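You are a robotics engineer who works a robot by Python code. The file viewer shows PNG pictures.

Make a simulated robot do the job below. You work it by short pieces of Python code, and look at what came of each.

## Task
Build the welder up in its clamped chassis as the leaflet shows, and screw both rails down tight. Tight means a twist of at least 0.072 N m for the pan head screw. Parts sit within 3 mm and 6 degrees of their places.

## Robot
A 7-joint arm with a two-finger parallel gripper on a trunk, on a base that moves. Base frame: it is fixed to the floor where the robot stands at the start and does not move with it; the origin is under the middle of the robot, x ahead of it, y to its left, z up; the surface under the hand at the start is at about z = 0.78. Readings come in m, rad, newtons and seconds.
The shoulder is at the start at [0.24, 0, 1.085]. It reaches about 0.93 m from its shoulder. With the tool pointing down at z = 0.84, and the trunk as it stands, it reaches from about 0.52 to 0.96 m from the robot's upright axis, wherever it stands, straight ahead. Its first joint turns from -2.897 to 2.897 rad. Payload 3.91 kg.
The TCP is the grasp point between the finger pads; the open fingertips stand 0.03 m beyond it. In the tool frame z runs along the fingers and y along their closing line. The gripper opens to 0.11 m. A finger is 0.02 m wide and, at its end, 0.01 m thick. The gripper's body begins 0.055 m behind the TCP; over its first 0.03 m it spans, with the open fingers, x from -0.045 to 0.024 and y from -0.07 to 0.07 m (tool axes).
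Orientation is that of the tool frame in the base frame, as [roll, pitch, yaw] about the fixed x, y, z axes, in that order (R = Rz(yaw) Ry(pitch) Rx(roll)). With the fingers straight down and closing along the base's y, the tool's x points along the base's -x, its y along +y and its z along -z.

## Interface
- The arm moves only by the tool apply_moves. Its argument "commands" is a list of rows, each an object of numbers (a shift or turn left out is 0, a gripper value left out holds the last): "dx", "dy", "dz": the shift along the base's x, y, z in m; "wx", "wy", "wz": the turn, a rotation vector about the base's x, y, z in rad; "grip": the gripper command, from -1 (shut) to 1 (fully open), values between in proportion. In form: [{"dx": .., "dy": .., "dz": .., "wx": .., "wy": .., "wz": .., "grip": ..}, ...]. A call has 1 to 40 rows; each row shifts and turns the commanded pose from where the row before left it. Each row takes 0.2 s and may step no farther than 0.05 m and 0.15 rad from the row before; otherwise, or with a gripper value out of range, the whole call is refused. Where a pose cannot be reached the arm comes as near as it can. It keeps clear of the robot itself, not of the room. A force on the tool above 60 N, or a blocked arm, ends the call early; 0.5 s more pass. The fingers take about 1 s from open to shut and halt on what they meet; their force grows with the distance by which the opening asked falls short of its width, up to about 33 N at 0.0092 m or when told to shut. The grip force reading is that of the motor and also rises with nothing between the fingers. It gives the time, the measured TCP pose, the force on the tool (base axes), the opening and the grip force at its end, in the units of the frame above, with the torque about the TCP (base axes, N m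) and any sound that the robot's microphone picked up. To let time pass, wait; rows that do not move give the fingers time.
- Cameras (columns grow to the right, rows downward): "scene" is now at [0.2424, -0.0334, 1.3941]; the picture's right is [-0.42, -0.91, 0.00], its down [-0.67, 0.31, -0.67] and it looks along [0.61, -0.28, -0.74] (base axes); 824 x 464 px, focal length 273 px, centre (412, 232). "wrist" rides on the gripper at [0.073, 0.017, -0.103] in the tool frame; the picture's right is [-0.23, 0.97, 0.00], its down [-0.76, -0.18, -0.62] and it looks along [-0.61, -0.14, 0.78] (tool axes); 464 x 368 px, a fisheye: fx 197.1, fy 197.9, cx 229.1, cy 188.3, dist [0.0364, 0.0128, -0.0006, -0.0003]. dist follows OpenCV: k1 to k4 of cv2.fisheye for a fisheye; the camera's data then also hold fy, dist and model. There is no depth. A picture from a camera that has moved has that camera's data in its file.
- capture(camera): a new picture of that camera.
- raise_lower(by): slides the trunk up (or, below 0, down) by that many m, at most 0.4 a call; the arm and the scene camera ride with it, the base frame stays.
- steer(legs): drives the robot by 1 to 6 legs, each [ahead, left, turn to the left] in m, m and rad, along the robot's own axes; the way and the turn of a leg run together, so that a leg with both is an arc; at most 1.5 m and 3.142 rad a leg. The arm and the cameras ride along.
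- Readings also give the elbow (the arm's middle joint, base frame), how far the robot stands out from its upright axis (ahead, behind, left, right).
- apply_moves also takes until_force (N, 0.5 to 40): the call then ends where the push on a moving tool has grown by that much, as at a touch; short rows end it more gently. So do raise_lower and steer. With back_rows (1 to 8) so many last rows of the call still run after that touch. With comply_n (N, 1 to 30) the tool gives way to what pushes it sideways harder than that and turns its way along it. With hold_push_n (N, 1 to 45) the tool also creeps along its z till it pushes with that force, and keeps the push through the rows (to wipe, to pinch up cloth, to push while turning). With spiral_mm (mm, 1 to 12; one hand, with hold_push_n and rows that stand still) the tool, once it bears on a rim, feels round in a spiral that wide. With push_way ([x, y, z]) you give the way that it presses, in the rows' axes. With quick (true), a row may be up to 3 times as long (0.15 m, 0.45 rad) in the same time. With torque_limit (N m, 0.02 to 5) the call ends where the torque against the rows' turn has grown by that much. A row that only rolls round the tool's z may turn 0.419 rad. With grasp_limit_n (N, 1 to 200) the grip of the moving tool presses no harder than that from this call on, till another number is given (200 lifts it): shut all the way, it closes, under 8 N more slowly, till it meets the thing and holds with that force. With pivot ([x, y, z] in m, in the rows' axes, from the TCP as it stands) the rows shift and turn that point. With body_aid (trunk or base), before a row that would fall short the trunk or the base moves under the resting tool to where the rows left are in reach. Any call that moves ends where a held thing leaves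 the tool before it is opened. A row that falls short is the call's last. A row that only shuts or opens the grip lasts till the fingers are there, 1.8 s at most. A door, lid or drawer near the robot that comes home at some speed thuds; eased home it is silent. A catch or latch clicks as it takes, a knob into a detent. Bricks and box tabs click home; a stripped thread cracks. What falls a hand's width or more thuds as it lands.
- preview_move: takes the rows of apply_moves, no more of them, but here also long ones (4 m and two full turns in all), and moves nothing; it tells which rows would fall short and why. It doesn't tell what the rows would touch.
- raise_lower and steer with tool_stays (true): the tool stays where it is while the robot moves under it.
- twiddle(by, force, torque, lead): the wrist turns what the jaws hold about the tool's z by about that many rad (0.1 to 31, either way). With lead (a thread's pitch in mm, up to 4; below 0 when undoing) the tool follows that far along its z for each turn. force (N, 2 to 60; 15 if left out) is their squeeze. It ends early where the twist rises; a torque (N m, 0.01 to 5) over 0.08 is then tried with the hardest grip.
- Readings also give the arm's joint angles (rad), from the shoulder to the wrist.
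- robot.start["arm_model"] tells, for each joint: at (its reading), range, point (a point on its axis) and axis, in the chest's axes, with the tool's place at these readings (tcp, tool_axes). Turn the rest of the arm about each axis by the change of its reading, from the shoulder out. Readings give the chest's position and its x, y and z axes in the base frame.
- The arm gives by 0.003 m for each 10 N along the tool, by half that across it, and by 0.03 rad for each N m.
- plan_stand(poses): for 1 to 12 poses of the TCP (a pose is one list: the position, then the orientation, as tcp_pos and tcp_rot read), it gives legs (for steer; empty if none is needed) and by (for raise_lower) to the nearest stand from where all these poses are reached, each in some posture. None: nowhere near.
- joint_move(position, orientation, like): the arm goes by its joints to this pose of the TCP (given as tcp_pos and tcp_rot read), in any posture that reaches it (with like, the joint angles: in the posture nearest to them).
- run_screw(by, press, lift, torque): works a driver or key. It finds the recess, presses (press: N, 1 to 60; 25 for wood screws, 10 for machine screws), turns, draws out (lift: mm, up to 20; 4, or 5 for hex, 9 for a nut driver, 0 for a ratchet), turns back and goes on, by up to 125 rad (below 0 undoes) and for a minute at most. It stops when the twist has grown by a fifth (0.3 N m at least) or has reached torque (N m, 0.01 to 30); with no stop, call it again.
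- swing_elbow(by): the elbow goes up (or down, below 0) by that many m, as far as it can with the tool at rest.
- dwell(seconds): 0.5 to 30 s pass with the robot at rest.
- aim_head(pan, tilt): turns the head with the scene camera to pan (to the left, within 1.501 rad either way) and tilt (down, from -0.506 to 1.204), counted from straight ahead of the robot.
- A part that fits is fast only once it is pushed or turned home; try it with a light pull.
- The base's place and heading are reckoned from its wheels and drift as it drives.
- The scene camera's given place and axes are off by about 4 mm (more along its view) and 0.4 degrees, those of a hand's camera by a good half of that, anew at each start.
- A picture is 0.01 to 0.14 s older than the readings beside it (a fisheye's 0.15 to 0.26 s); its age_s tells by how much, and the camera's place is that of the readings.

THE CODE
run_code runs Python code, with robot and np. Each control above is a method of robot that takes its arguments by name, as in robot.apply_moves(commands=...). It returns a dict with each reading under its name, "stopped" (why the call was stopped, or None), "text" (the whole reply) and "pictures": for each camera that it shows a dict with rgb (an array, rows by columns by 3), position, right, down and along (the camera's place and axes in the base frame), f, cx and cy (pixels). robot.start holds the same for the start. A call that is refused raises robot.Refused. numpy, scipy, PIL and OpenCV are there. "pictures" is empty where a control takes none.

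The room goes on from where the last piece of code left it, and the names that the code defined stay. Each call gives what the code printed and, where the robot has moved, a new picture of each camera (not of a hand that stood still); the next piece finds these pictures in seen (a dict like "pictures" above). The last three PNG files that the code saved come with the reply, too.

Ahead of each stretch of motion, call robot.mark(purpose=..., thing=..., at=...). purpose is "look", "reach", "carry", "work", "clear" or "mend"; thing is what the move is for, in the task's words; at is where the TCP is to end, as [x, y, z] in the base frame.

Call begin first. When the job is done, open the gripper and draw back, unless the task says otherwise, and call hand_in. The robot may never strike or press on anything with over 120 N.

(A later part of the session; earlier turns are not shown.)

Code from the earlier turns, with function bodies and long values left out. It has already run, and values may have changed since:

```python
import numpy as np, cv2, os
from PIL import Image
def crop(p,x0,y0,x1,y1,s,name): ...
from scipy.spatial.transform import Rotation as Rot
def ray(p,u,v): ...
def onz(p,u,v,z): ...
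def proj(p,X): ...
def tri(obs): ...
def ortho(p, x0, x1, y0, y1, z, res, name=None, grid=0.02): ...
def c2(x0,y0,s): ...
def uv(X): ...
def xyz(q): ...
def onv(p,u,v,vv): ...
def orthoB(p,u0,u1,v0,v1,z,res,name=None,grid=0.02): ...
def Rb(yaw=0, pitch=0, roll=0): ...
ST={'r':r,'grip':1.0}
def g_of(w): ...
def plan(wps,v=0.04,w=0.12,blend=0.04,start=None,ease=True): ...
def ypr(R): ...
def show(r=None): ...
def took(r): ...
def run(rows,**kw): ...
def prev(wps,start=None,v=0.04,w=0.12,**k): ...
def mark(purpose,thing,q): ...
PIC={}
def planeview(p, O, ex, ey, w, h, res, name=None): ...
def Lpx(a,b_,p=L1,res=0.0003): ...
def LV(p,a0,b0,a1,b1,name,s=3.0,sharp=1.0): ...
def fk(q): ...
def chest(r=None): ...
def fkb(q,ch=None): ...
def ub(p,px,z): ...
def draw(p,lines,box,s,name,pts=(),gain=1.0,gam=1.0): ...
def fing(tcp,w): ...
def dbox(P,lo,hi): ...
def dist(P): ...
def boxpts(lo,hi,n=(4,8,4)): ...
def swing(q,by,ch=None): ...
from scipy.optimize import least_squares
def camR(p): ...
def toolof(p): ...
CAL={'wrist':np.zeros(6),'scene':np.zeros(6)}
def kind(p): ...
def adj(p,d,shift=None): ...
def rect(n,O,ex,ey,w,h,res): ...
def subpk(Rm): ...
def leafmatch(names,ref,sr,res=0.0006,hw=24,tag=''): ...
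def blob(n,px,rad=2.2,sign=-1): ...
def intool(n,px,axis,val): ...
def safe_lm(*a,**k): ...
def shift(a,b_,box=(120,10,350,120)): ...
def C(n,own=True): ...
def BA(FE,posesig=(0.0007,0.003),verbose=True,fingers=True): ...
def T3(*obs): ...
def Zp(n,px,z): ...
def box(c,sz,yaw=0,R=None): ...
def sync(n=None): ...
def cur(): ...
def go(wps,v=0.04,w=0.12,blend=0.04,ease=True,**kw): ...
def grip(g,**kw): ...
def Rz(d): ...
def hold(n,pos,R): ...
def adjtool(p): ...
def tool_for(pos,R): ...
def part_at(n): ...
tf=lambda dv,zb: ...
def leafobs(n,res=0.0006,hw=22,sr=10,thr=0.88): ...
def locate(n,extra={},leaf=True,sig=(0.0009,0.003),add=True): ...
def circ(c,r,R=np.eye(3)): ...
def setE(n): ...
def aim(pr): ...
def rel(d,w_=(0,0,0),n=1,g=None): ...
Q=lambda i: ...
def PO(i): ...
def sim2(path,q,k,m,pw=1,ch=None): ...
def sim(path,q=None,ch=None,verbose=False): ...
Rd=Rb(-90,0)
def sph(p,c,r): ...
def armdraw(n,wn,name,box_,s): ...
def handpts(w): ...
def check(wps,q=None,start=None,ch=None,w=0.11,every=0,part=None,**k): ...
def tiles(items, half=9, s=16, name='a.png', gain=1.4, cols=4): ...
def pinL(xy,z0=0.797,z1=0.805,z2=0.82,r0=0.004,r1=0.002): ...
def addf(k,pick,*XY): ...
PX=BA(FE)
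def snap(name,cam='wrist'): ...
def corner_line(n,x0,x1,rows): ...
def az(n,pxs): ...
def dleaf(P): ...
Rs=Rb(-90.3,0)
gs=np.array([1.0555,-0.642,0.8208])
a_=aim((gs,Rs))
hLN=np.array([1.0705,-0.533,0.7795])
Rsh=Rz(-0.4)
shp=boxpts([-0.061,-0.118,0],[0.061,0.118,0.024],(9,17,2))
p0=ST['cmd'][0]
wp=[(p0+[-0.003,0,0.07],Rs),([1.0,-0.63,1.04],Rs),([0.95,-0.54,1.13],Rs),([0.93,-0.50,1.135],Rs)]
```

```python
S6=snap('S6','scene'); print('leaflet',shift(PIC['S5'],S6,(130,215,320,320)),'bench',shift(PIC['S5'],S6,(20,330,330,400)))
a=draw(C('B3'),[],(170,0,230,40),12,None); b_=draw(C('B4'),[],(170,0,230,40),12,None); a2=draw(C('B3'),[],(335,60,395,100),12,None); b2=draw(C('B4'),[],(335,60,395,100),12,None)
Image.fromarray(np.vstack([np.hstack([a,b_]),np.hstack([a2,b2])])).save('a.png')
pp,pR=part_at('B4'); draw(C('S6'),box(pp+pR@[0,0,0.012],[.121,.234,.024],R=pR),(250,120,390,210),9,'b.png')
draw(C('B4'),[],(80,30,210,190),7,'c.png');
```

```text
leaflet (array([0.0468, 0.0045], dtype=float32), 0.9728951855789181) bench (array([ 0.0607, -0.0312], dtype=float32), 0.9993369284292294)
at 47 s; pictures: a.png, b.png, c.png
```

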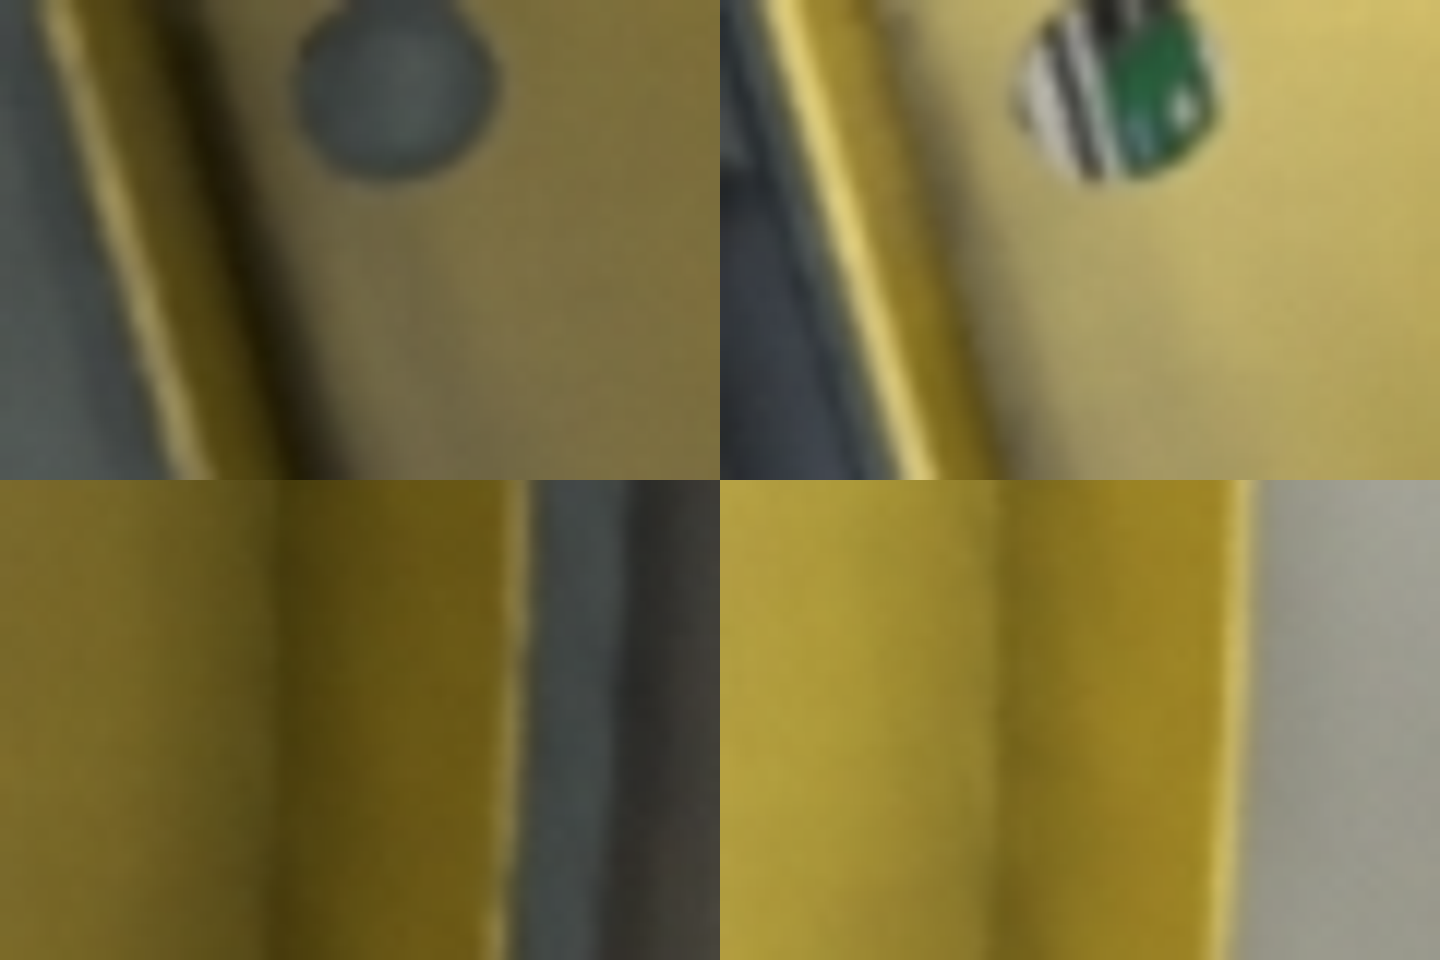

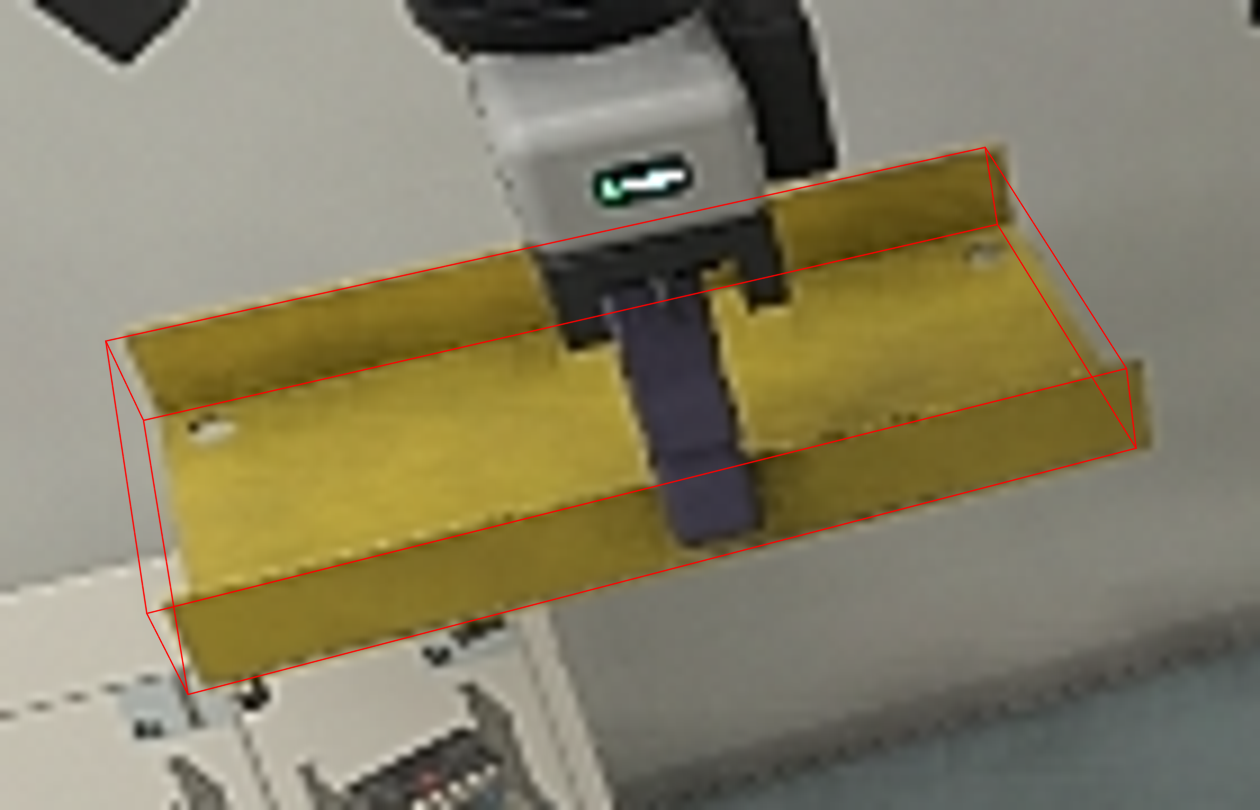

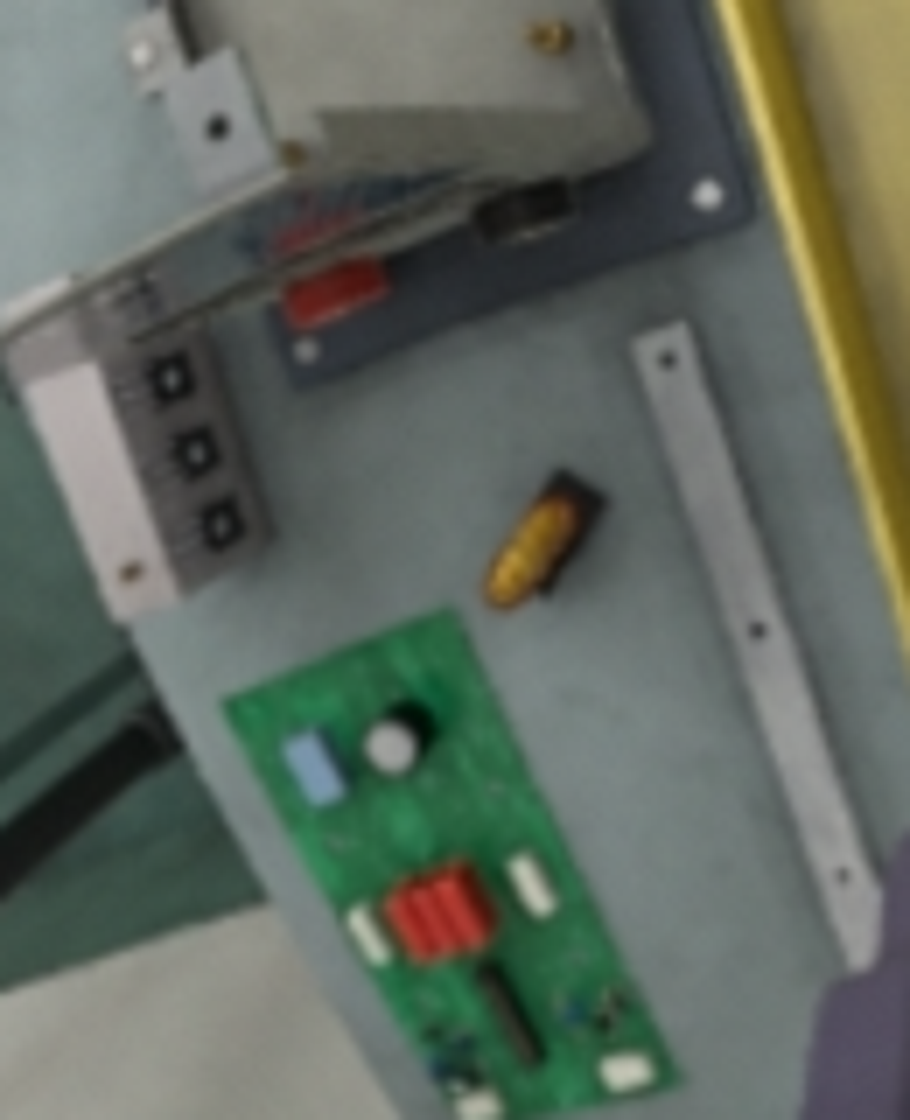

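```python
mark("carry","yellow insulating sheet",[0.719,-0.254,0.842])
took(robot.steer(legs=[[0.0,0.255,0.0]])); ST['cmd']=None; ST['stand']=3
B5=sync('B5'); S7=snap('S7','scene'); print(chest()[0],toolof(B5)[0])
ob=leafobs('S7'); print(len(ob))
draw(C('S7'),[],(225,160,455,380),5.5,'a.png',pts=[PX[k] for k in PX if not k.startswith('leaf')]);
```

```text
t 49.7 tcp [ 0.9271 -0.2499  1.1341] ypr [-90.1   -0.11  -0.03] F [-0.7  0.9  0.3] T [ 0.03  0.   -0.04] w 0.0005 ff 33.4 stop None
   q [0.967, 1.824, -1.368, 1.564, -1.312, 1.766, -0.908] elbow [ 0.6284 -0.4383  1.2611] trunk [-0.678, 0.005]
   >> stops so far: 1
[ 0.2994 -0.1769  1.1623] [ 0.927  -0.2486  1.1354]
72
at 50 s; pictures: scene, wrist, a.png
```

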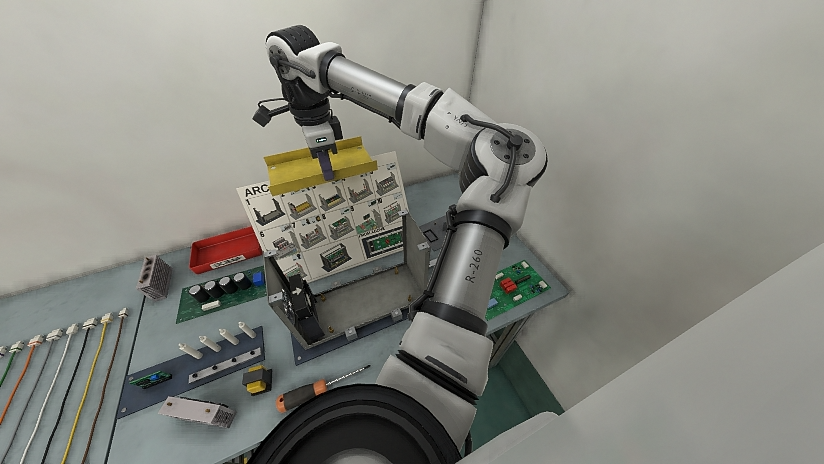

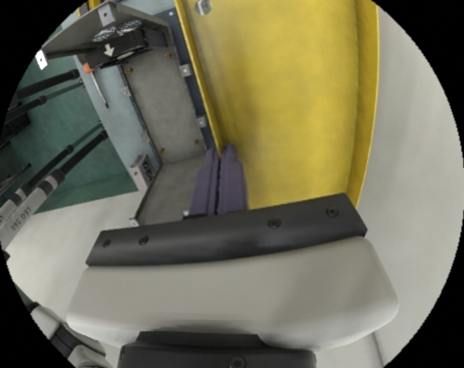

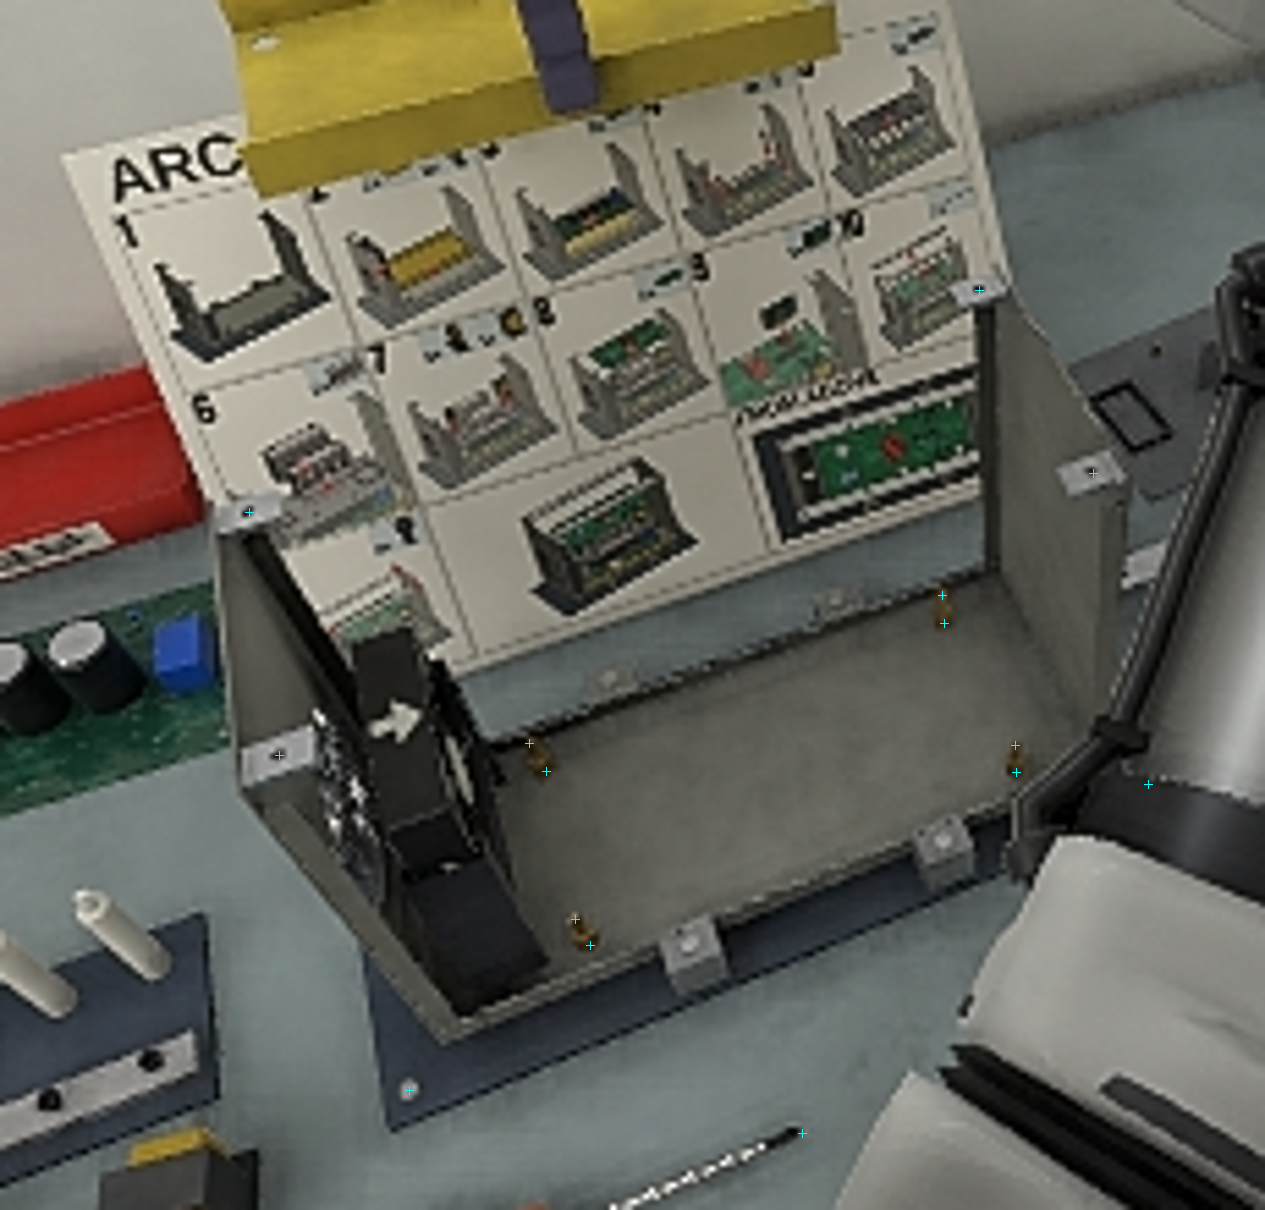

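```python
ks=list(ob); X=xyz(np.array([PX[k] for k in ks])); px=np.array([ob[k] for k in ks])
ex={'tabLN':blob('S7',proj(C('S7'),xyz(PX['tabLN'])),2.0)[1:],'tabRN':blob('S7',proj(C('S7'),xyz(PX['tabRN'])),1.8)[1:],'jigLN':blob('S7',proj(C('S7'),xyz(PX['jigLN'])),2.5,1)[1:]}
X=np.r_[X,xyz(np.array([PX[k] for k in ex]*5))]; px=np.r_[px,np.array([ex[k] for k in ex]*5)]
s_=least_squares(lambda d:(proj(adj(PIC['S7'],CAL['scene'],d),X)-px).ravel(),np.zeros(3),x_scale=1e-3,loss='soft_l1',f_scale=0.3); print(s_.x*1000,np.sqrt((s_.fun**2).mean()))
CY=-0.48; CC=np.array([0.7793,-0.2493]); Rc=Rz(CY)
def chs(du,dv,z): return np.array([*CC,z])+Rc@[du,dv,0]
tsh=lambda dv,z:tool_for(chs(0,dv,z),Rc)
wp=[tsh(0.011,1.085),tsh(0.011,0.985),tsh(-0.006,0.958),tsh(-0.006,0.88),tsh(0,0.842)]
q_,e_=check(wp+[tsh(0,0.80)],every=2,w=0.002,part=shp,blend=0.02,v=0.035)
```

```text
[-0.7537 -0.2314 -1.2109] 0.10030423363702888
0 [ 0.9132 -0.2483  1.1347] [ 1.    1.84 -1.37  1.62 -1.28  1.75 -0.89] el [ 0.618 -0.444  1.266] err 0.0000 {}
2 [ 0.851  -0.2468  1.1319] [ 1.15  1.86 -1.33  1.85 -1.22  1.72 -0.79] el [ 0.575 -0.472  1.273] err 0.0000 {}
4 [ 0.782  -0.2452  1.1287] [ 1.3   1.85 -1.25  2.08 -1.16  1.7  -0.7 ] el [ 0.527 -0.495  1.273] err 0.0000 {}
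6 [ 0.722  -0.2438  1.1169] [ 1.43  1.83 -1.19  2.27 -1.12  1.68 -0.63] el [ 0.484 -0.511  1.267] err 0.0000 {}
8 [ 0.7199 -0.2438  1.0498] [ 1.44  1.76 -1.35  2.36 -1.28  1.59 -0.61] el [ 0.485 -0.519  1.238] err 0.0000 {'part': 0.015}
10 [ 0.7197 -0.2605  0.9864] [ 1.47  1.68 -1.52  2.38 -1.46  1.52 -0.64] el [ 0.475 -0.527  1.205] err 0.0000 {'part': 0.01}
12 [ 0.7197 -0.2596  0.9159] [ 1.45  1.61 -1.72  2.38 -1.65  1.44 -0.62] el [ 0.481 -0.528  1.17 ] err 0.0000 {'part': 0.009}
14 [ 0.7198 -0.2548  0.8547] [ 1.42  1.53 -1.88  2.34 -1.82  1.38 -0.6 ] el [ 0.491 -0.525  1.137] err 0.0000 {'cam': 0.027, 'part': 0.004}
15 [ 0.7198 -0.2548  0.8408] [ 1.42  1.51 -1.92  2.33 -1.85  1.36 -0.6 ] el [ 0.492 -0.524  1.13 ] err 0.0000 {'fore': 0.036, 'cam': 0.027, 'part': 0.004}
rows 16 min {'up': 0.201, 'fore': 0.036, 'wrist': 0.074, 'fing': 0.1, 'body': 0.064, 'cam': 0.027, 'part': 0.004} maxerr 0.0000 qend [ 1.42  1.51 -1.92  2.33 -1.85  1.36 -0.6 ] el [ 0.492 -0.524  1.13 ]
at 50 s; pictures: none, as the robot has not moved
```

```python
mark("carry","yellow insulating sheet",tsh(0,0.80)[0])
go(wp,blend=0.02,v=0.03)
B6=sync('B6'); pp,pR=part_at('B6'); print(pp,Rot.from_matrix(pR).as_euler('xyz',degrees=True)); print(chs(0,0,0.842))
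PINS={k:chs(a,b_,0)[:2] for k,(a,b_) in dict(LN=(-.047,.105),LF=(.047,.105),RN=(-.047,-.105),RF=(.047,-.105)).items()}
draw(C('B6'),pinL(PINS['LN'],0.7995,0.812,0.828)+[circ(pp+pR@[-.047,.105,0],0.0055)],(170,0,240,50),20,'a.png',gain=1.4)
draw(C('B6'),[],(20,0,240,200),6,'b.png',gain=1.4,pts=[PX[k] for k in ('drvtip','jigLN','jigRN')]);
```

```text
t 53.6 tcp [ 0.7187 -0.2549  0.8801] ypr [-90.68  -0.29  -0.15] F [ 0.5 -0.2  0.1] T [ 0.01 -0.01  0.01] w 0.0005 ff 33.1 stop None
   q [1.447, 1.497, -1.792, 2.365, -1.777, 1.468, -0.611] elbow [ 0.485  -0.5279  1.1303] trunk [-0.678, 0.005]
   >> joints allow a turn about the tool's z of: [3.665, -2.443]
   >> stops so far: 1
   reading - aim mm [-1.1 -0.1 -2.7] deg [ 0.17  0.17 -0.25]
[ 0.7781 -0.2489  0.8391] [ 0.1684  0.2213 -0.7155]
[ 0.7793 -0.2493  0.842 ]
at 54 s; pictures: scene, wrist, a.png, b.png
```

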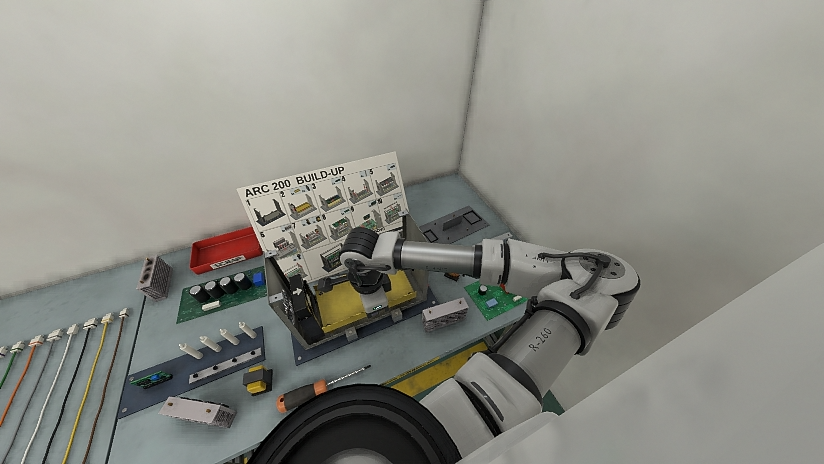

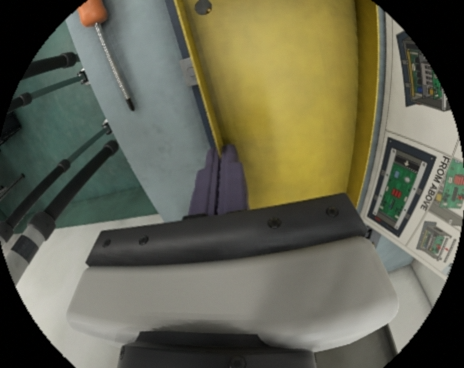

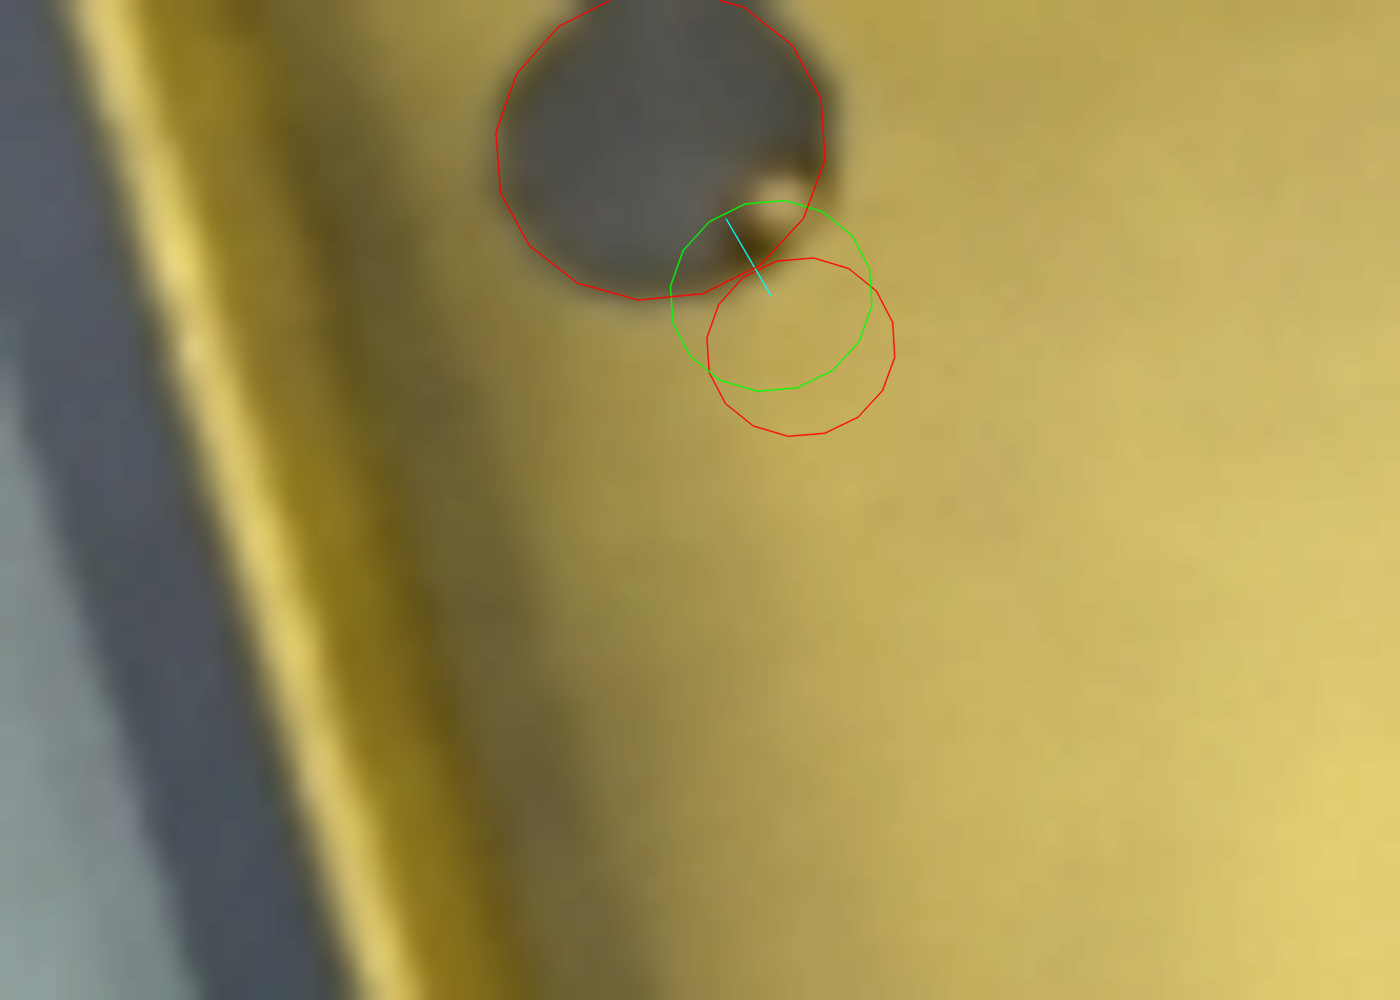

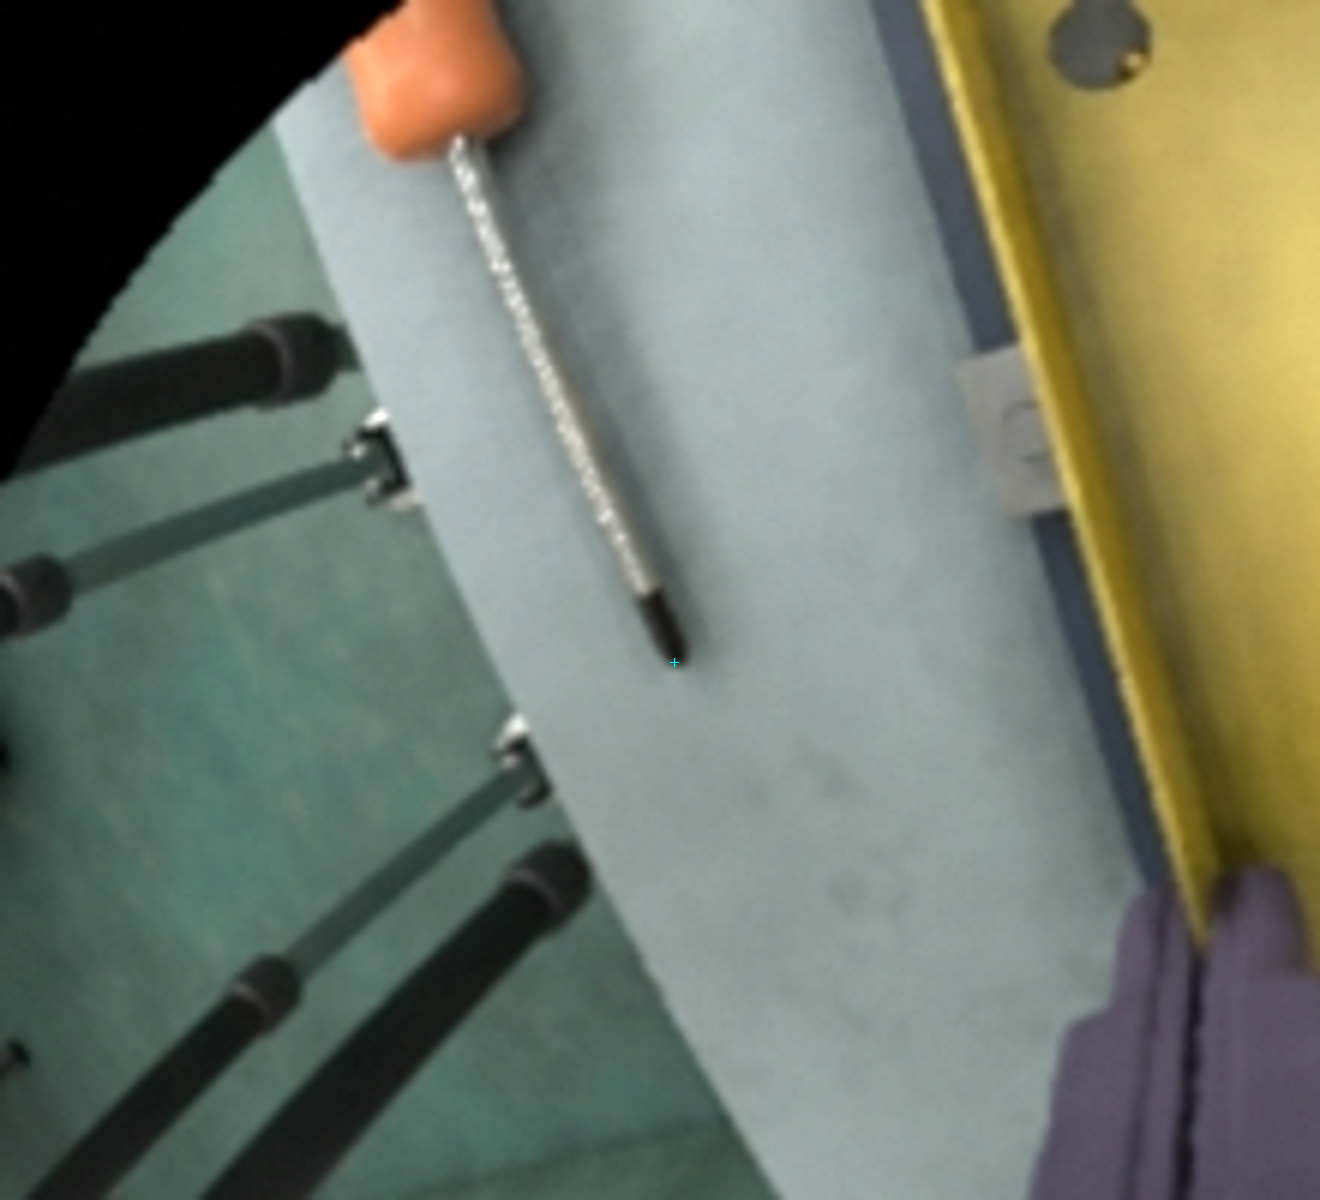

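```python
ST['shift']=s_.x.copy()
for n in ('B5','S7','B6'): PIC[n]['shift']=ST['shift'].copy()
locate('B6',{'tipLN':c2(170,0,20)(770,212),'drvtip':c2(20,0,6)(680,668)},add=False)
pp,pR=part_at('B6'); print(pp,Rot.from_matrix(pR).as_euler('xyz',degrees=True)); setE('B6')
```

```text
B6 leaf 8 rms 0.17 {'tipLN': [-0.29, -0.01], 'drvtip': [0.23, -0.2]}
   tool [ 0.7169 -0.2535  0.8794] [-90.76  -0.35  -0.15] corr mm [-1.8  0.8 -0.8] deg [ 0.07 -0.05 -0.1 ] ('true-aim mm', array([-2.8,  1.3, -3.5]), array([ 0.24,  0.17, -0.34]))
[ 0.7764 -0.2481  0.8384] [ 0.2384  0.1693 -0.8171]
E [-2.8  1.3 -3.5] [ 0.24  0.17 -0.34]
at 54 s; pictures: none, as the robot has not moved
```

```python
mark("carry","yellow insulating sheet",tsh(0,0.80)[0])
go([aim(tsh(0,0.834)),aim(tsh(0,0.796))],v=0.005,blend=0.001,ease=False,until_force=3.5)
B7=sync('B7'); locate('B7',add=False); pp,pR=part_at('B7'); print(pp,Rot.from_matrix(pR).as_euler('xyz',degrees=True))
draw(C('B7'),pinL(PINS['LN'],0.7995,0.812,0.828)+[circ(pp+pR@[-.047,.105,0],0.0055)],(170,0,240,50),14,'a.png',gain=1.4);
```

```text
t 56.1 tcp [ 0.7217 -0.256   0.8444] ypr [-90.27   0.06   0.21] F [-1.6  1.1  0.2] T [-0.02  0.07 -0.06] w 0.0005 ff 32.6 stop stopped in row 9: the force on the tool changed by as much as was asked; the commanded pose now lies on the row's line, as far along as the tool got
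   q [1.433, 1.461, -1.888, 2.325, -1.873, 1.415, -0.621] elbow [ 0.4873 -0.5259  1.1158] trunk [-0.679, 0.003]
   >> joints allow a turn about the tool's z of: [3.84, -2.443]
   >> stops so far: 1
   >> stopped in row 9: the force on the tool changed by as much as was asked; the commanded pose now lies on the row's line, as far along as the tool got
B7 leaf 2 rms 0.10 {}
   tool [ 0.7196 -0.2543  0.8439] [-90.3   -0.12   0.01] corr mm [-1.6  0.4 -1.3] deg [ 0.14  0.18 -0.08] 
[ 0.7791 -0.2487  0.803 ] [ 0.0023  0.0142 -0.3625]
at 56 s; pictures: scene, wrist, a.png
```

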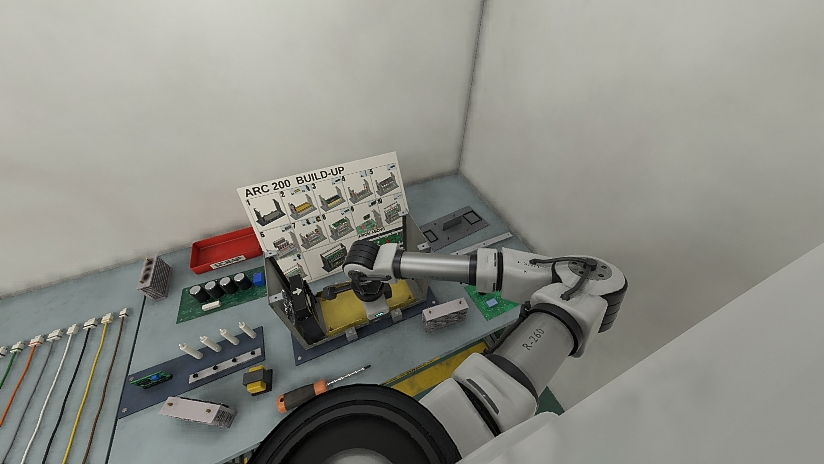

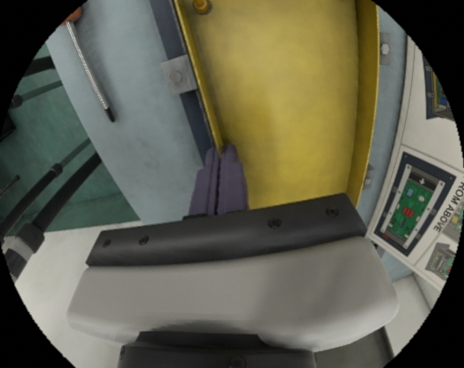

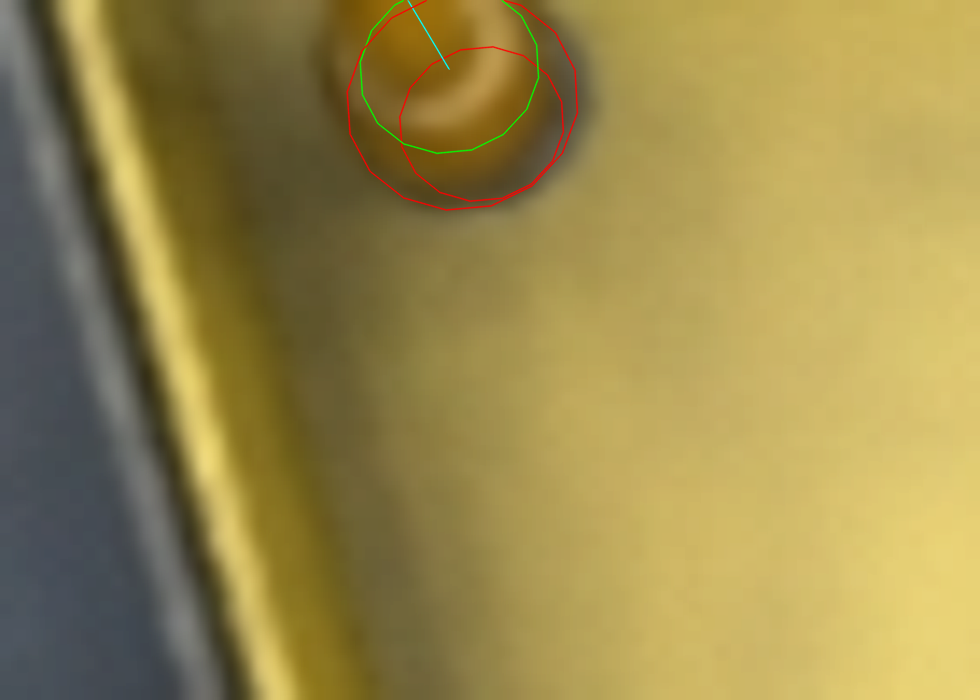

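```python
orthoB(C('S7'),0.60,1.10,-0.06,0.34,0.7806,0.00045,'a.png',0.02)
orthoB(C('F5'),0.60,1.10,-0.06,0.34,0.7806,0.00045,'b.png',0.02)
orthoB(C('S0'),0.60,1.10,-0.06,0.34,0.7806,0.00045,'c.png',0.02);
```

```text
at 56 s; pictures: a.png, b.png, c.png
```

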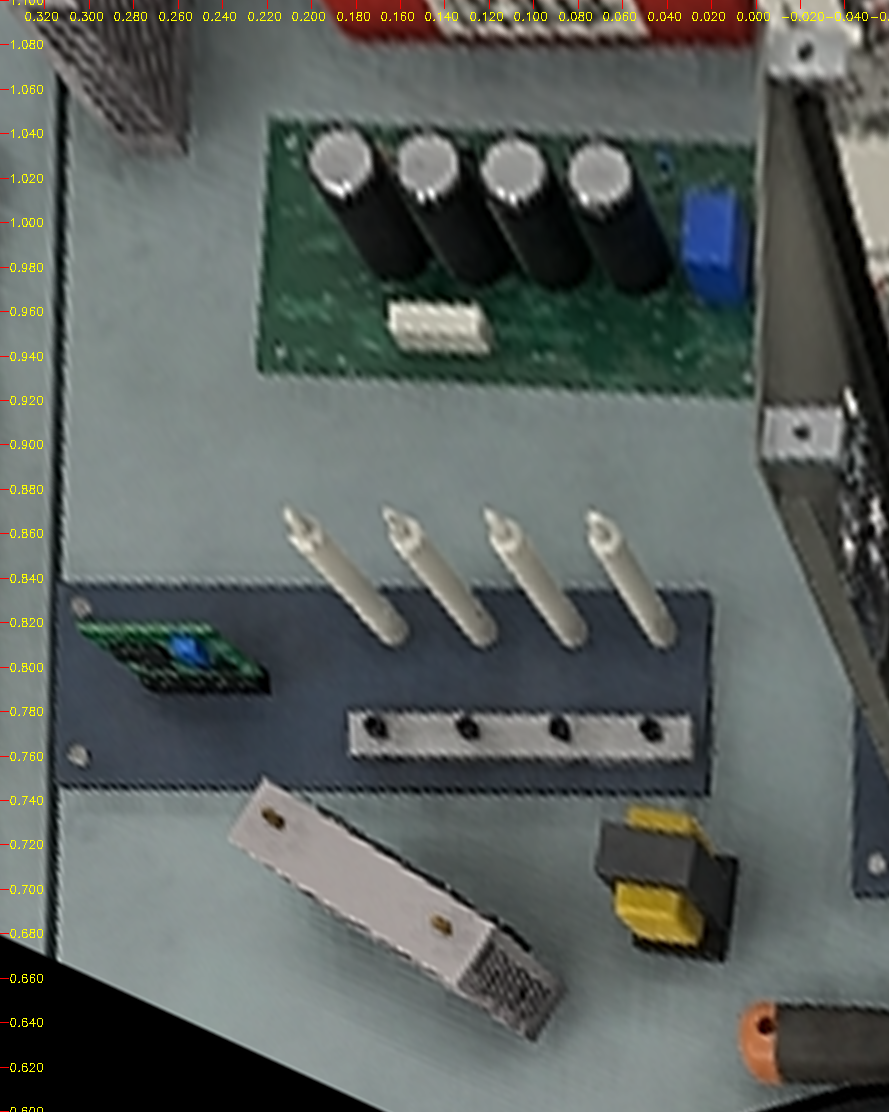

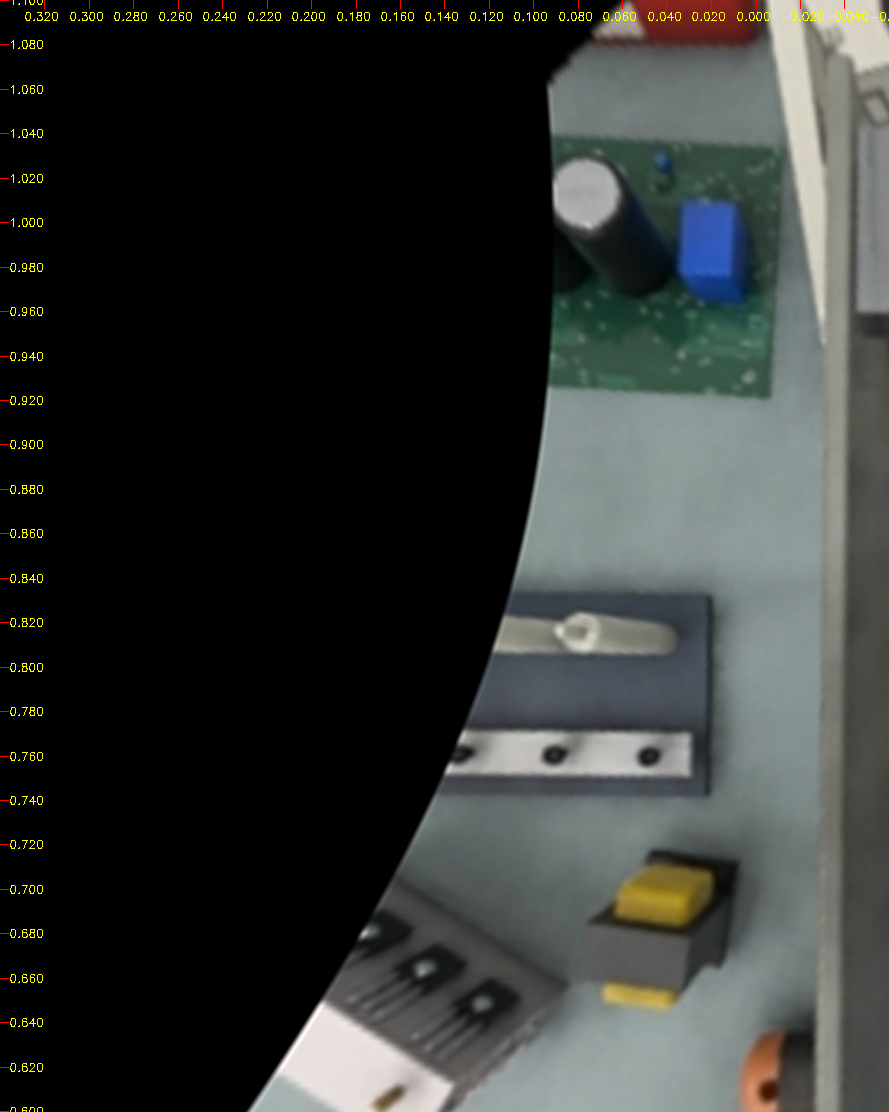

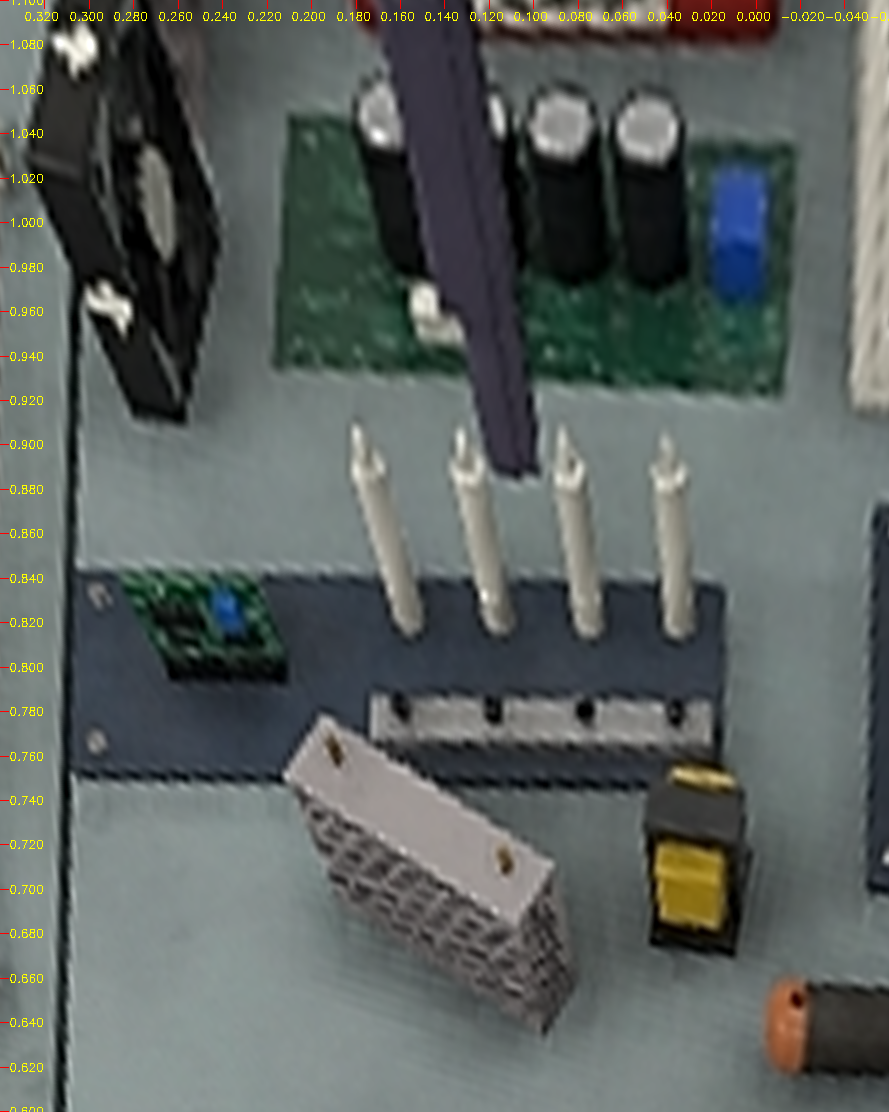

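```python
def sgo(wps,wid=0.11,part=None,lim=dict(up=0.015,fore=0.015,wrist=0.015,fing=0.004,body=0.006,cam=0.008,part=0.003),v=0.04,w=0.12,blend=0.04,**kw):
    import io,contextlib
    bf=io.StringIO()
    with contextlib.redirect_stdout(bf): check(wps,w=wid,part=part,v=v,blend=blend)
    s=bf.getvalue(); print(s.strip()); mins=eval(s[s.index('{'):s.index('}')+1]); err=float(s.split('maxerr')[1].split()[0])
    bad={k:x for k,x in mins.items() if x<lim[k]}
    if bad or err>0.002: raise RuntimeError('not moved: too close %s err %s'%(bad,err))
    return go(wps,v=v,w=w,blend=blend,**kw)
mark("clear","yellow insulating sheet",[0.78,-0.22,1.0])
grip(g_of(0.012)); p0=cur()[0]
sgo([(p0+[0,0,0.05],Rd,g_of(0.02)),([0.775,-0.225,1.0],Rd,g_of(0.05))],wid=0.05)
B8=sync('B8'); locate('B8')
pk_=tiles([('B8',[*PINS[k],0.808],pinL(PINS[k],0.7995,0.812,0.828)+[circ([*PINS[k],0.8],0.0055)]) for k in PINS],half=12,s=14,name='a.png')
draw(C('B8'),[],(120,0,330,215),5.5,'b.png',gain=1.3)
Rcb=Rb(-92.7,0); gc=np.array([0.9875,0.124,0.827])
wp=[([0.80,-0.17,1.09],Rd),([0.90,0.05,1.09],Rcb),(gc+[0,0,0.16],Rcb),(gc+[0,0,0.09],Rcb)]
q_,e_=check(wp,w=0.05,every=3); check([(gc,Rcb)],q_,e_,w=0.05); check([(gc,Rcb)],swing(q_,0.08),e_,w=0.05);
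```

```text
t 56.9 tcp [ 0.721  -0.2571  0.8438] ypr [-90.27   0.06   0.21] F [ 0.4  0.8 -0.6] T [ 0.01 -0.02  0.01] w 0.0125 ff 0.0 stop None
   q [1.436, 1.463, -1.888, 2.325, -1.873, 1.415, -0.625] elbow [ 0.4857 -0.5244  1.1163] trunk [-0.679, 0.003]
   >> mean force: [-0.06, 0.66, 0.57]
   >> joints allow a turn about the tool's z of: [3.84, -2.443]
   >> stops so far: 1
rows 6 min {'up': 0.195, 'fore': 0.043, 'wrist': 0.077, 'fing': 0.093, 'body': 0.072, 'cam': 0.029} maxerr 0.0000 qend [ 1.26  1.64 -1.48  2.22 -1.46  1.6  -0.59] el [ 0.547 -0.505  1.19 ]
t 58.5 tcp [ 0.7764 -0.2265  1.0007] ypr [-89.93  -0.11   0.09] F [0.6 0.1 0.3] T [ 0.02  0.   -0.02] w 0.0497 ff 0.0 stop None
   q [1.262, 1.639, -1.487, 2.227, -1.466, 1.593, -0.592] elbow [ 0.5459 -0.5047  1.194 ] trunk [-0.679, 0.003]
   >> joints allow a turn about the tool's z of: [3.665, -2.269]
   >> stops so far: 1
   reading - aim mm [ 1.4 -1.5  0.7] deg [ 0.11 -0.09  0.07]
B8 leaf 21 rms 0.16 {}
   tool [ 0.7733 -0.2255  0.9985] [-90.12  -0.03  -0.39] corr mm [-2.1 -1.4 -3.3] deg [ 0.07  0.4  -0.2 ] ('true-aim mm', array([-1.7, -0.5, -1.5]), array([ 0.03,  0.39, -0.12]))
0 [ 0.7787 -0.2169  1.0132] [ 1.24  1.66 -1.46  2.22 -1.43  1.61 -0.57] el [ 0.556 -0.501  1.2  ] err 0.0000 {}
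3 [ 0.8084 -0.1514  1.0878] [ 1.02  1.78 -1.34  2.07 -1.28  1.67 -0.47] el [ 0.616 -0.454  1.247] err 0.0000 {}
6 [ 0.8574 -0.0436  1.09  ] [ 0.68  1.82 -1.42  1.84 -1.29  1.64 -0.35] el [ 0.694 -0.364  1.26 ] err 0.0000 {'fing': 0.034}
9 [0.91   0.0566 1.0765] [ 0.36  1.8  -1.51  1.51 -1.35  1.64 -0.34] el [ 0.742 -0.262  1.249] err 0.0000 {}
12 [0.9767 0.1149 0.9966] [ 0.11  1.68 -1.63  1.12 -1.45  1.56 -0.5 ] el [ 0.76  -0.175  1.201] err 0.0000 {}
15 [0.9875 0.124  0.917 ] [ 0.05  1.57 -1.7   1.03 -1.51  1.46 -0.53] el [ 0.761 -0.156  1.159] err 0.0000 {}
rows 16 min {'up': 0.086, 'fore': 0.081, 'wrist': 0.15, 'fing': 0.033, 'body': 0.099, 'cam': 0.077} maxerr 0.0000 qend [ 0.05  1.57 -1.7   1.03 -1.51  1.46 -0.53] el [ 0.761 -0.156  1.159]
rows 4 min {'up': 0.038, 'fore': 0.019, 'wrist': 0.129, 'fing': 0.152, 'body': 0.113, 'cam': 0.166} maxerr 0.0000 qend [ 0.02  1.44 -1.76  0.95 -1.57  1.35 -0.57] el [ 0.757 -0.143  1.112]
rows 4 min {'up': 0.092, 'fore': 0.074, 'wrist': 0.129, 'fing': 0.152, 'body': 0.113, 'cam': 0.166} maxerr 0.0000 qend [-0.08  1.66 -2.24  0.95 -1.07  1.11 -0.63] el [ 0.756 -0.114  1.177]
at 59 s; pictures: scene, wrist, a.png, b.png
```

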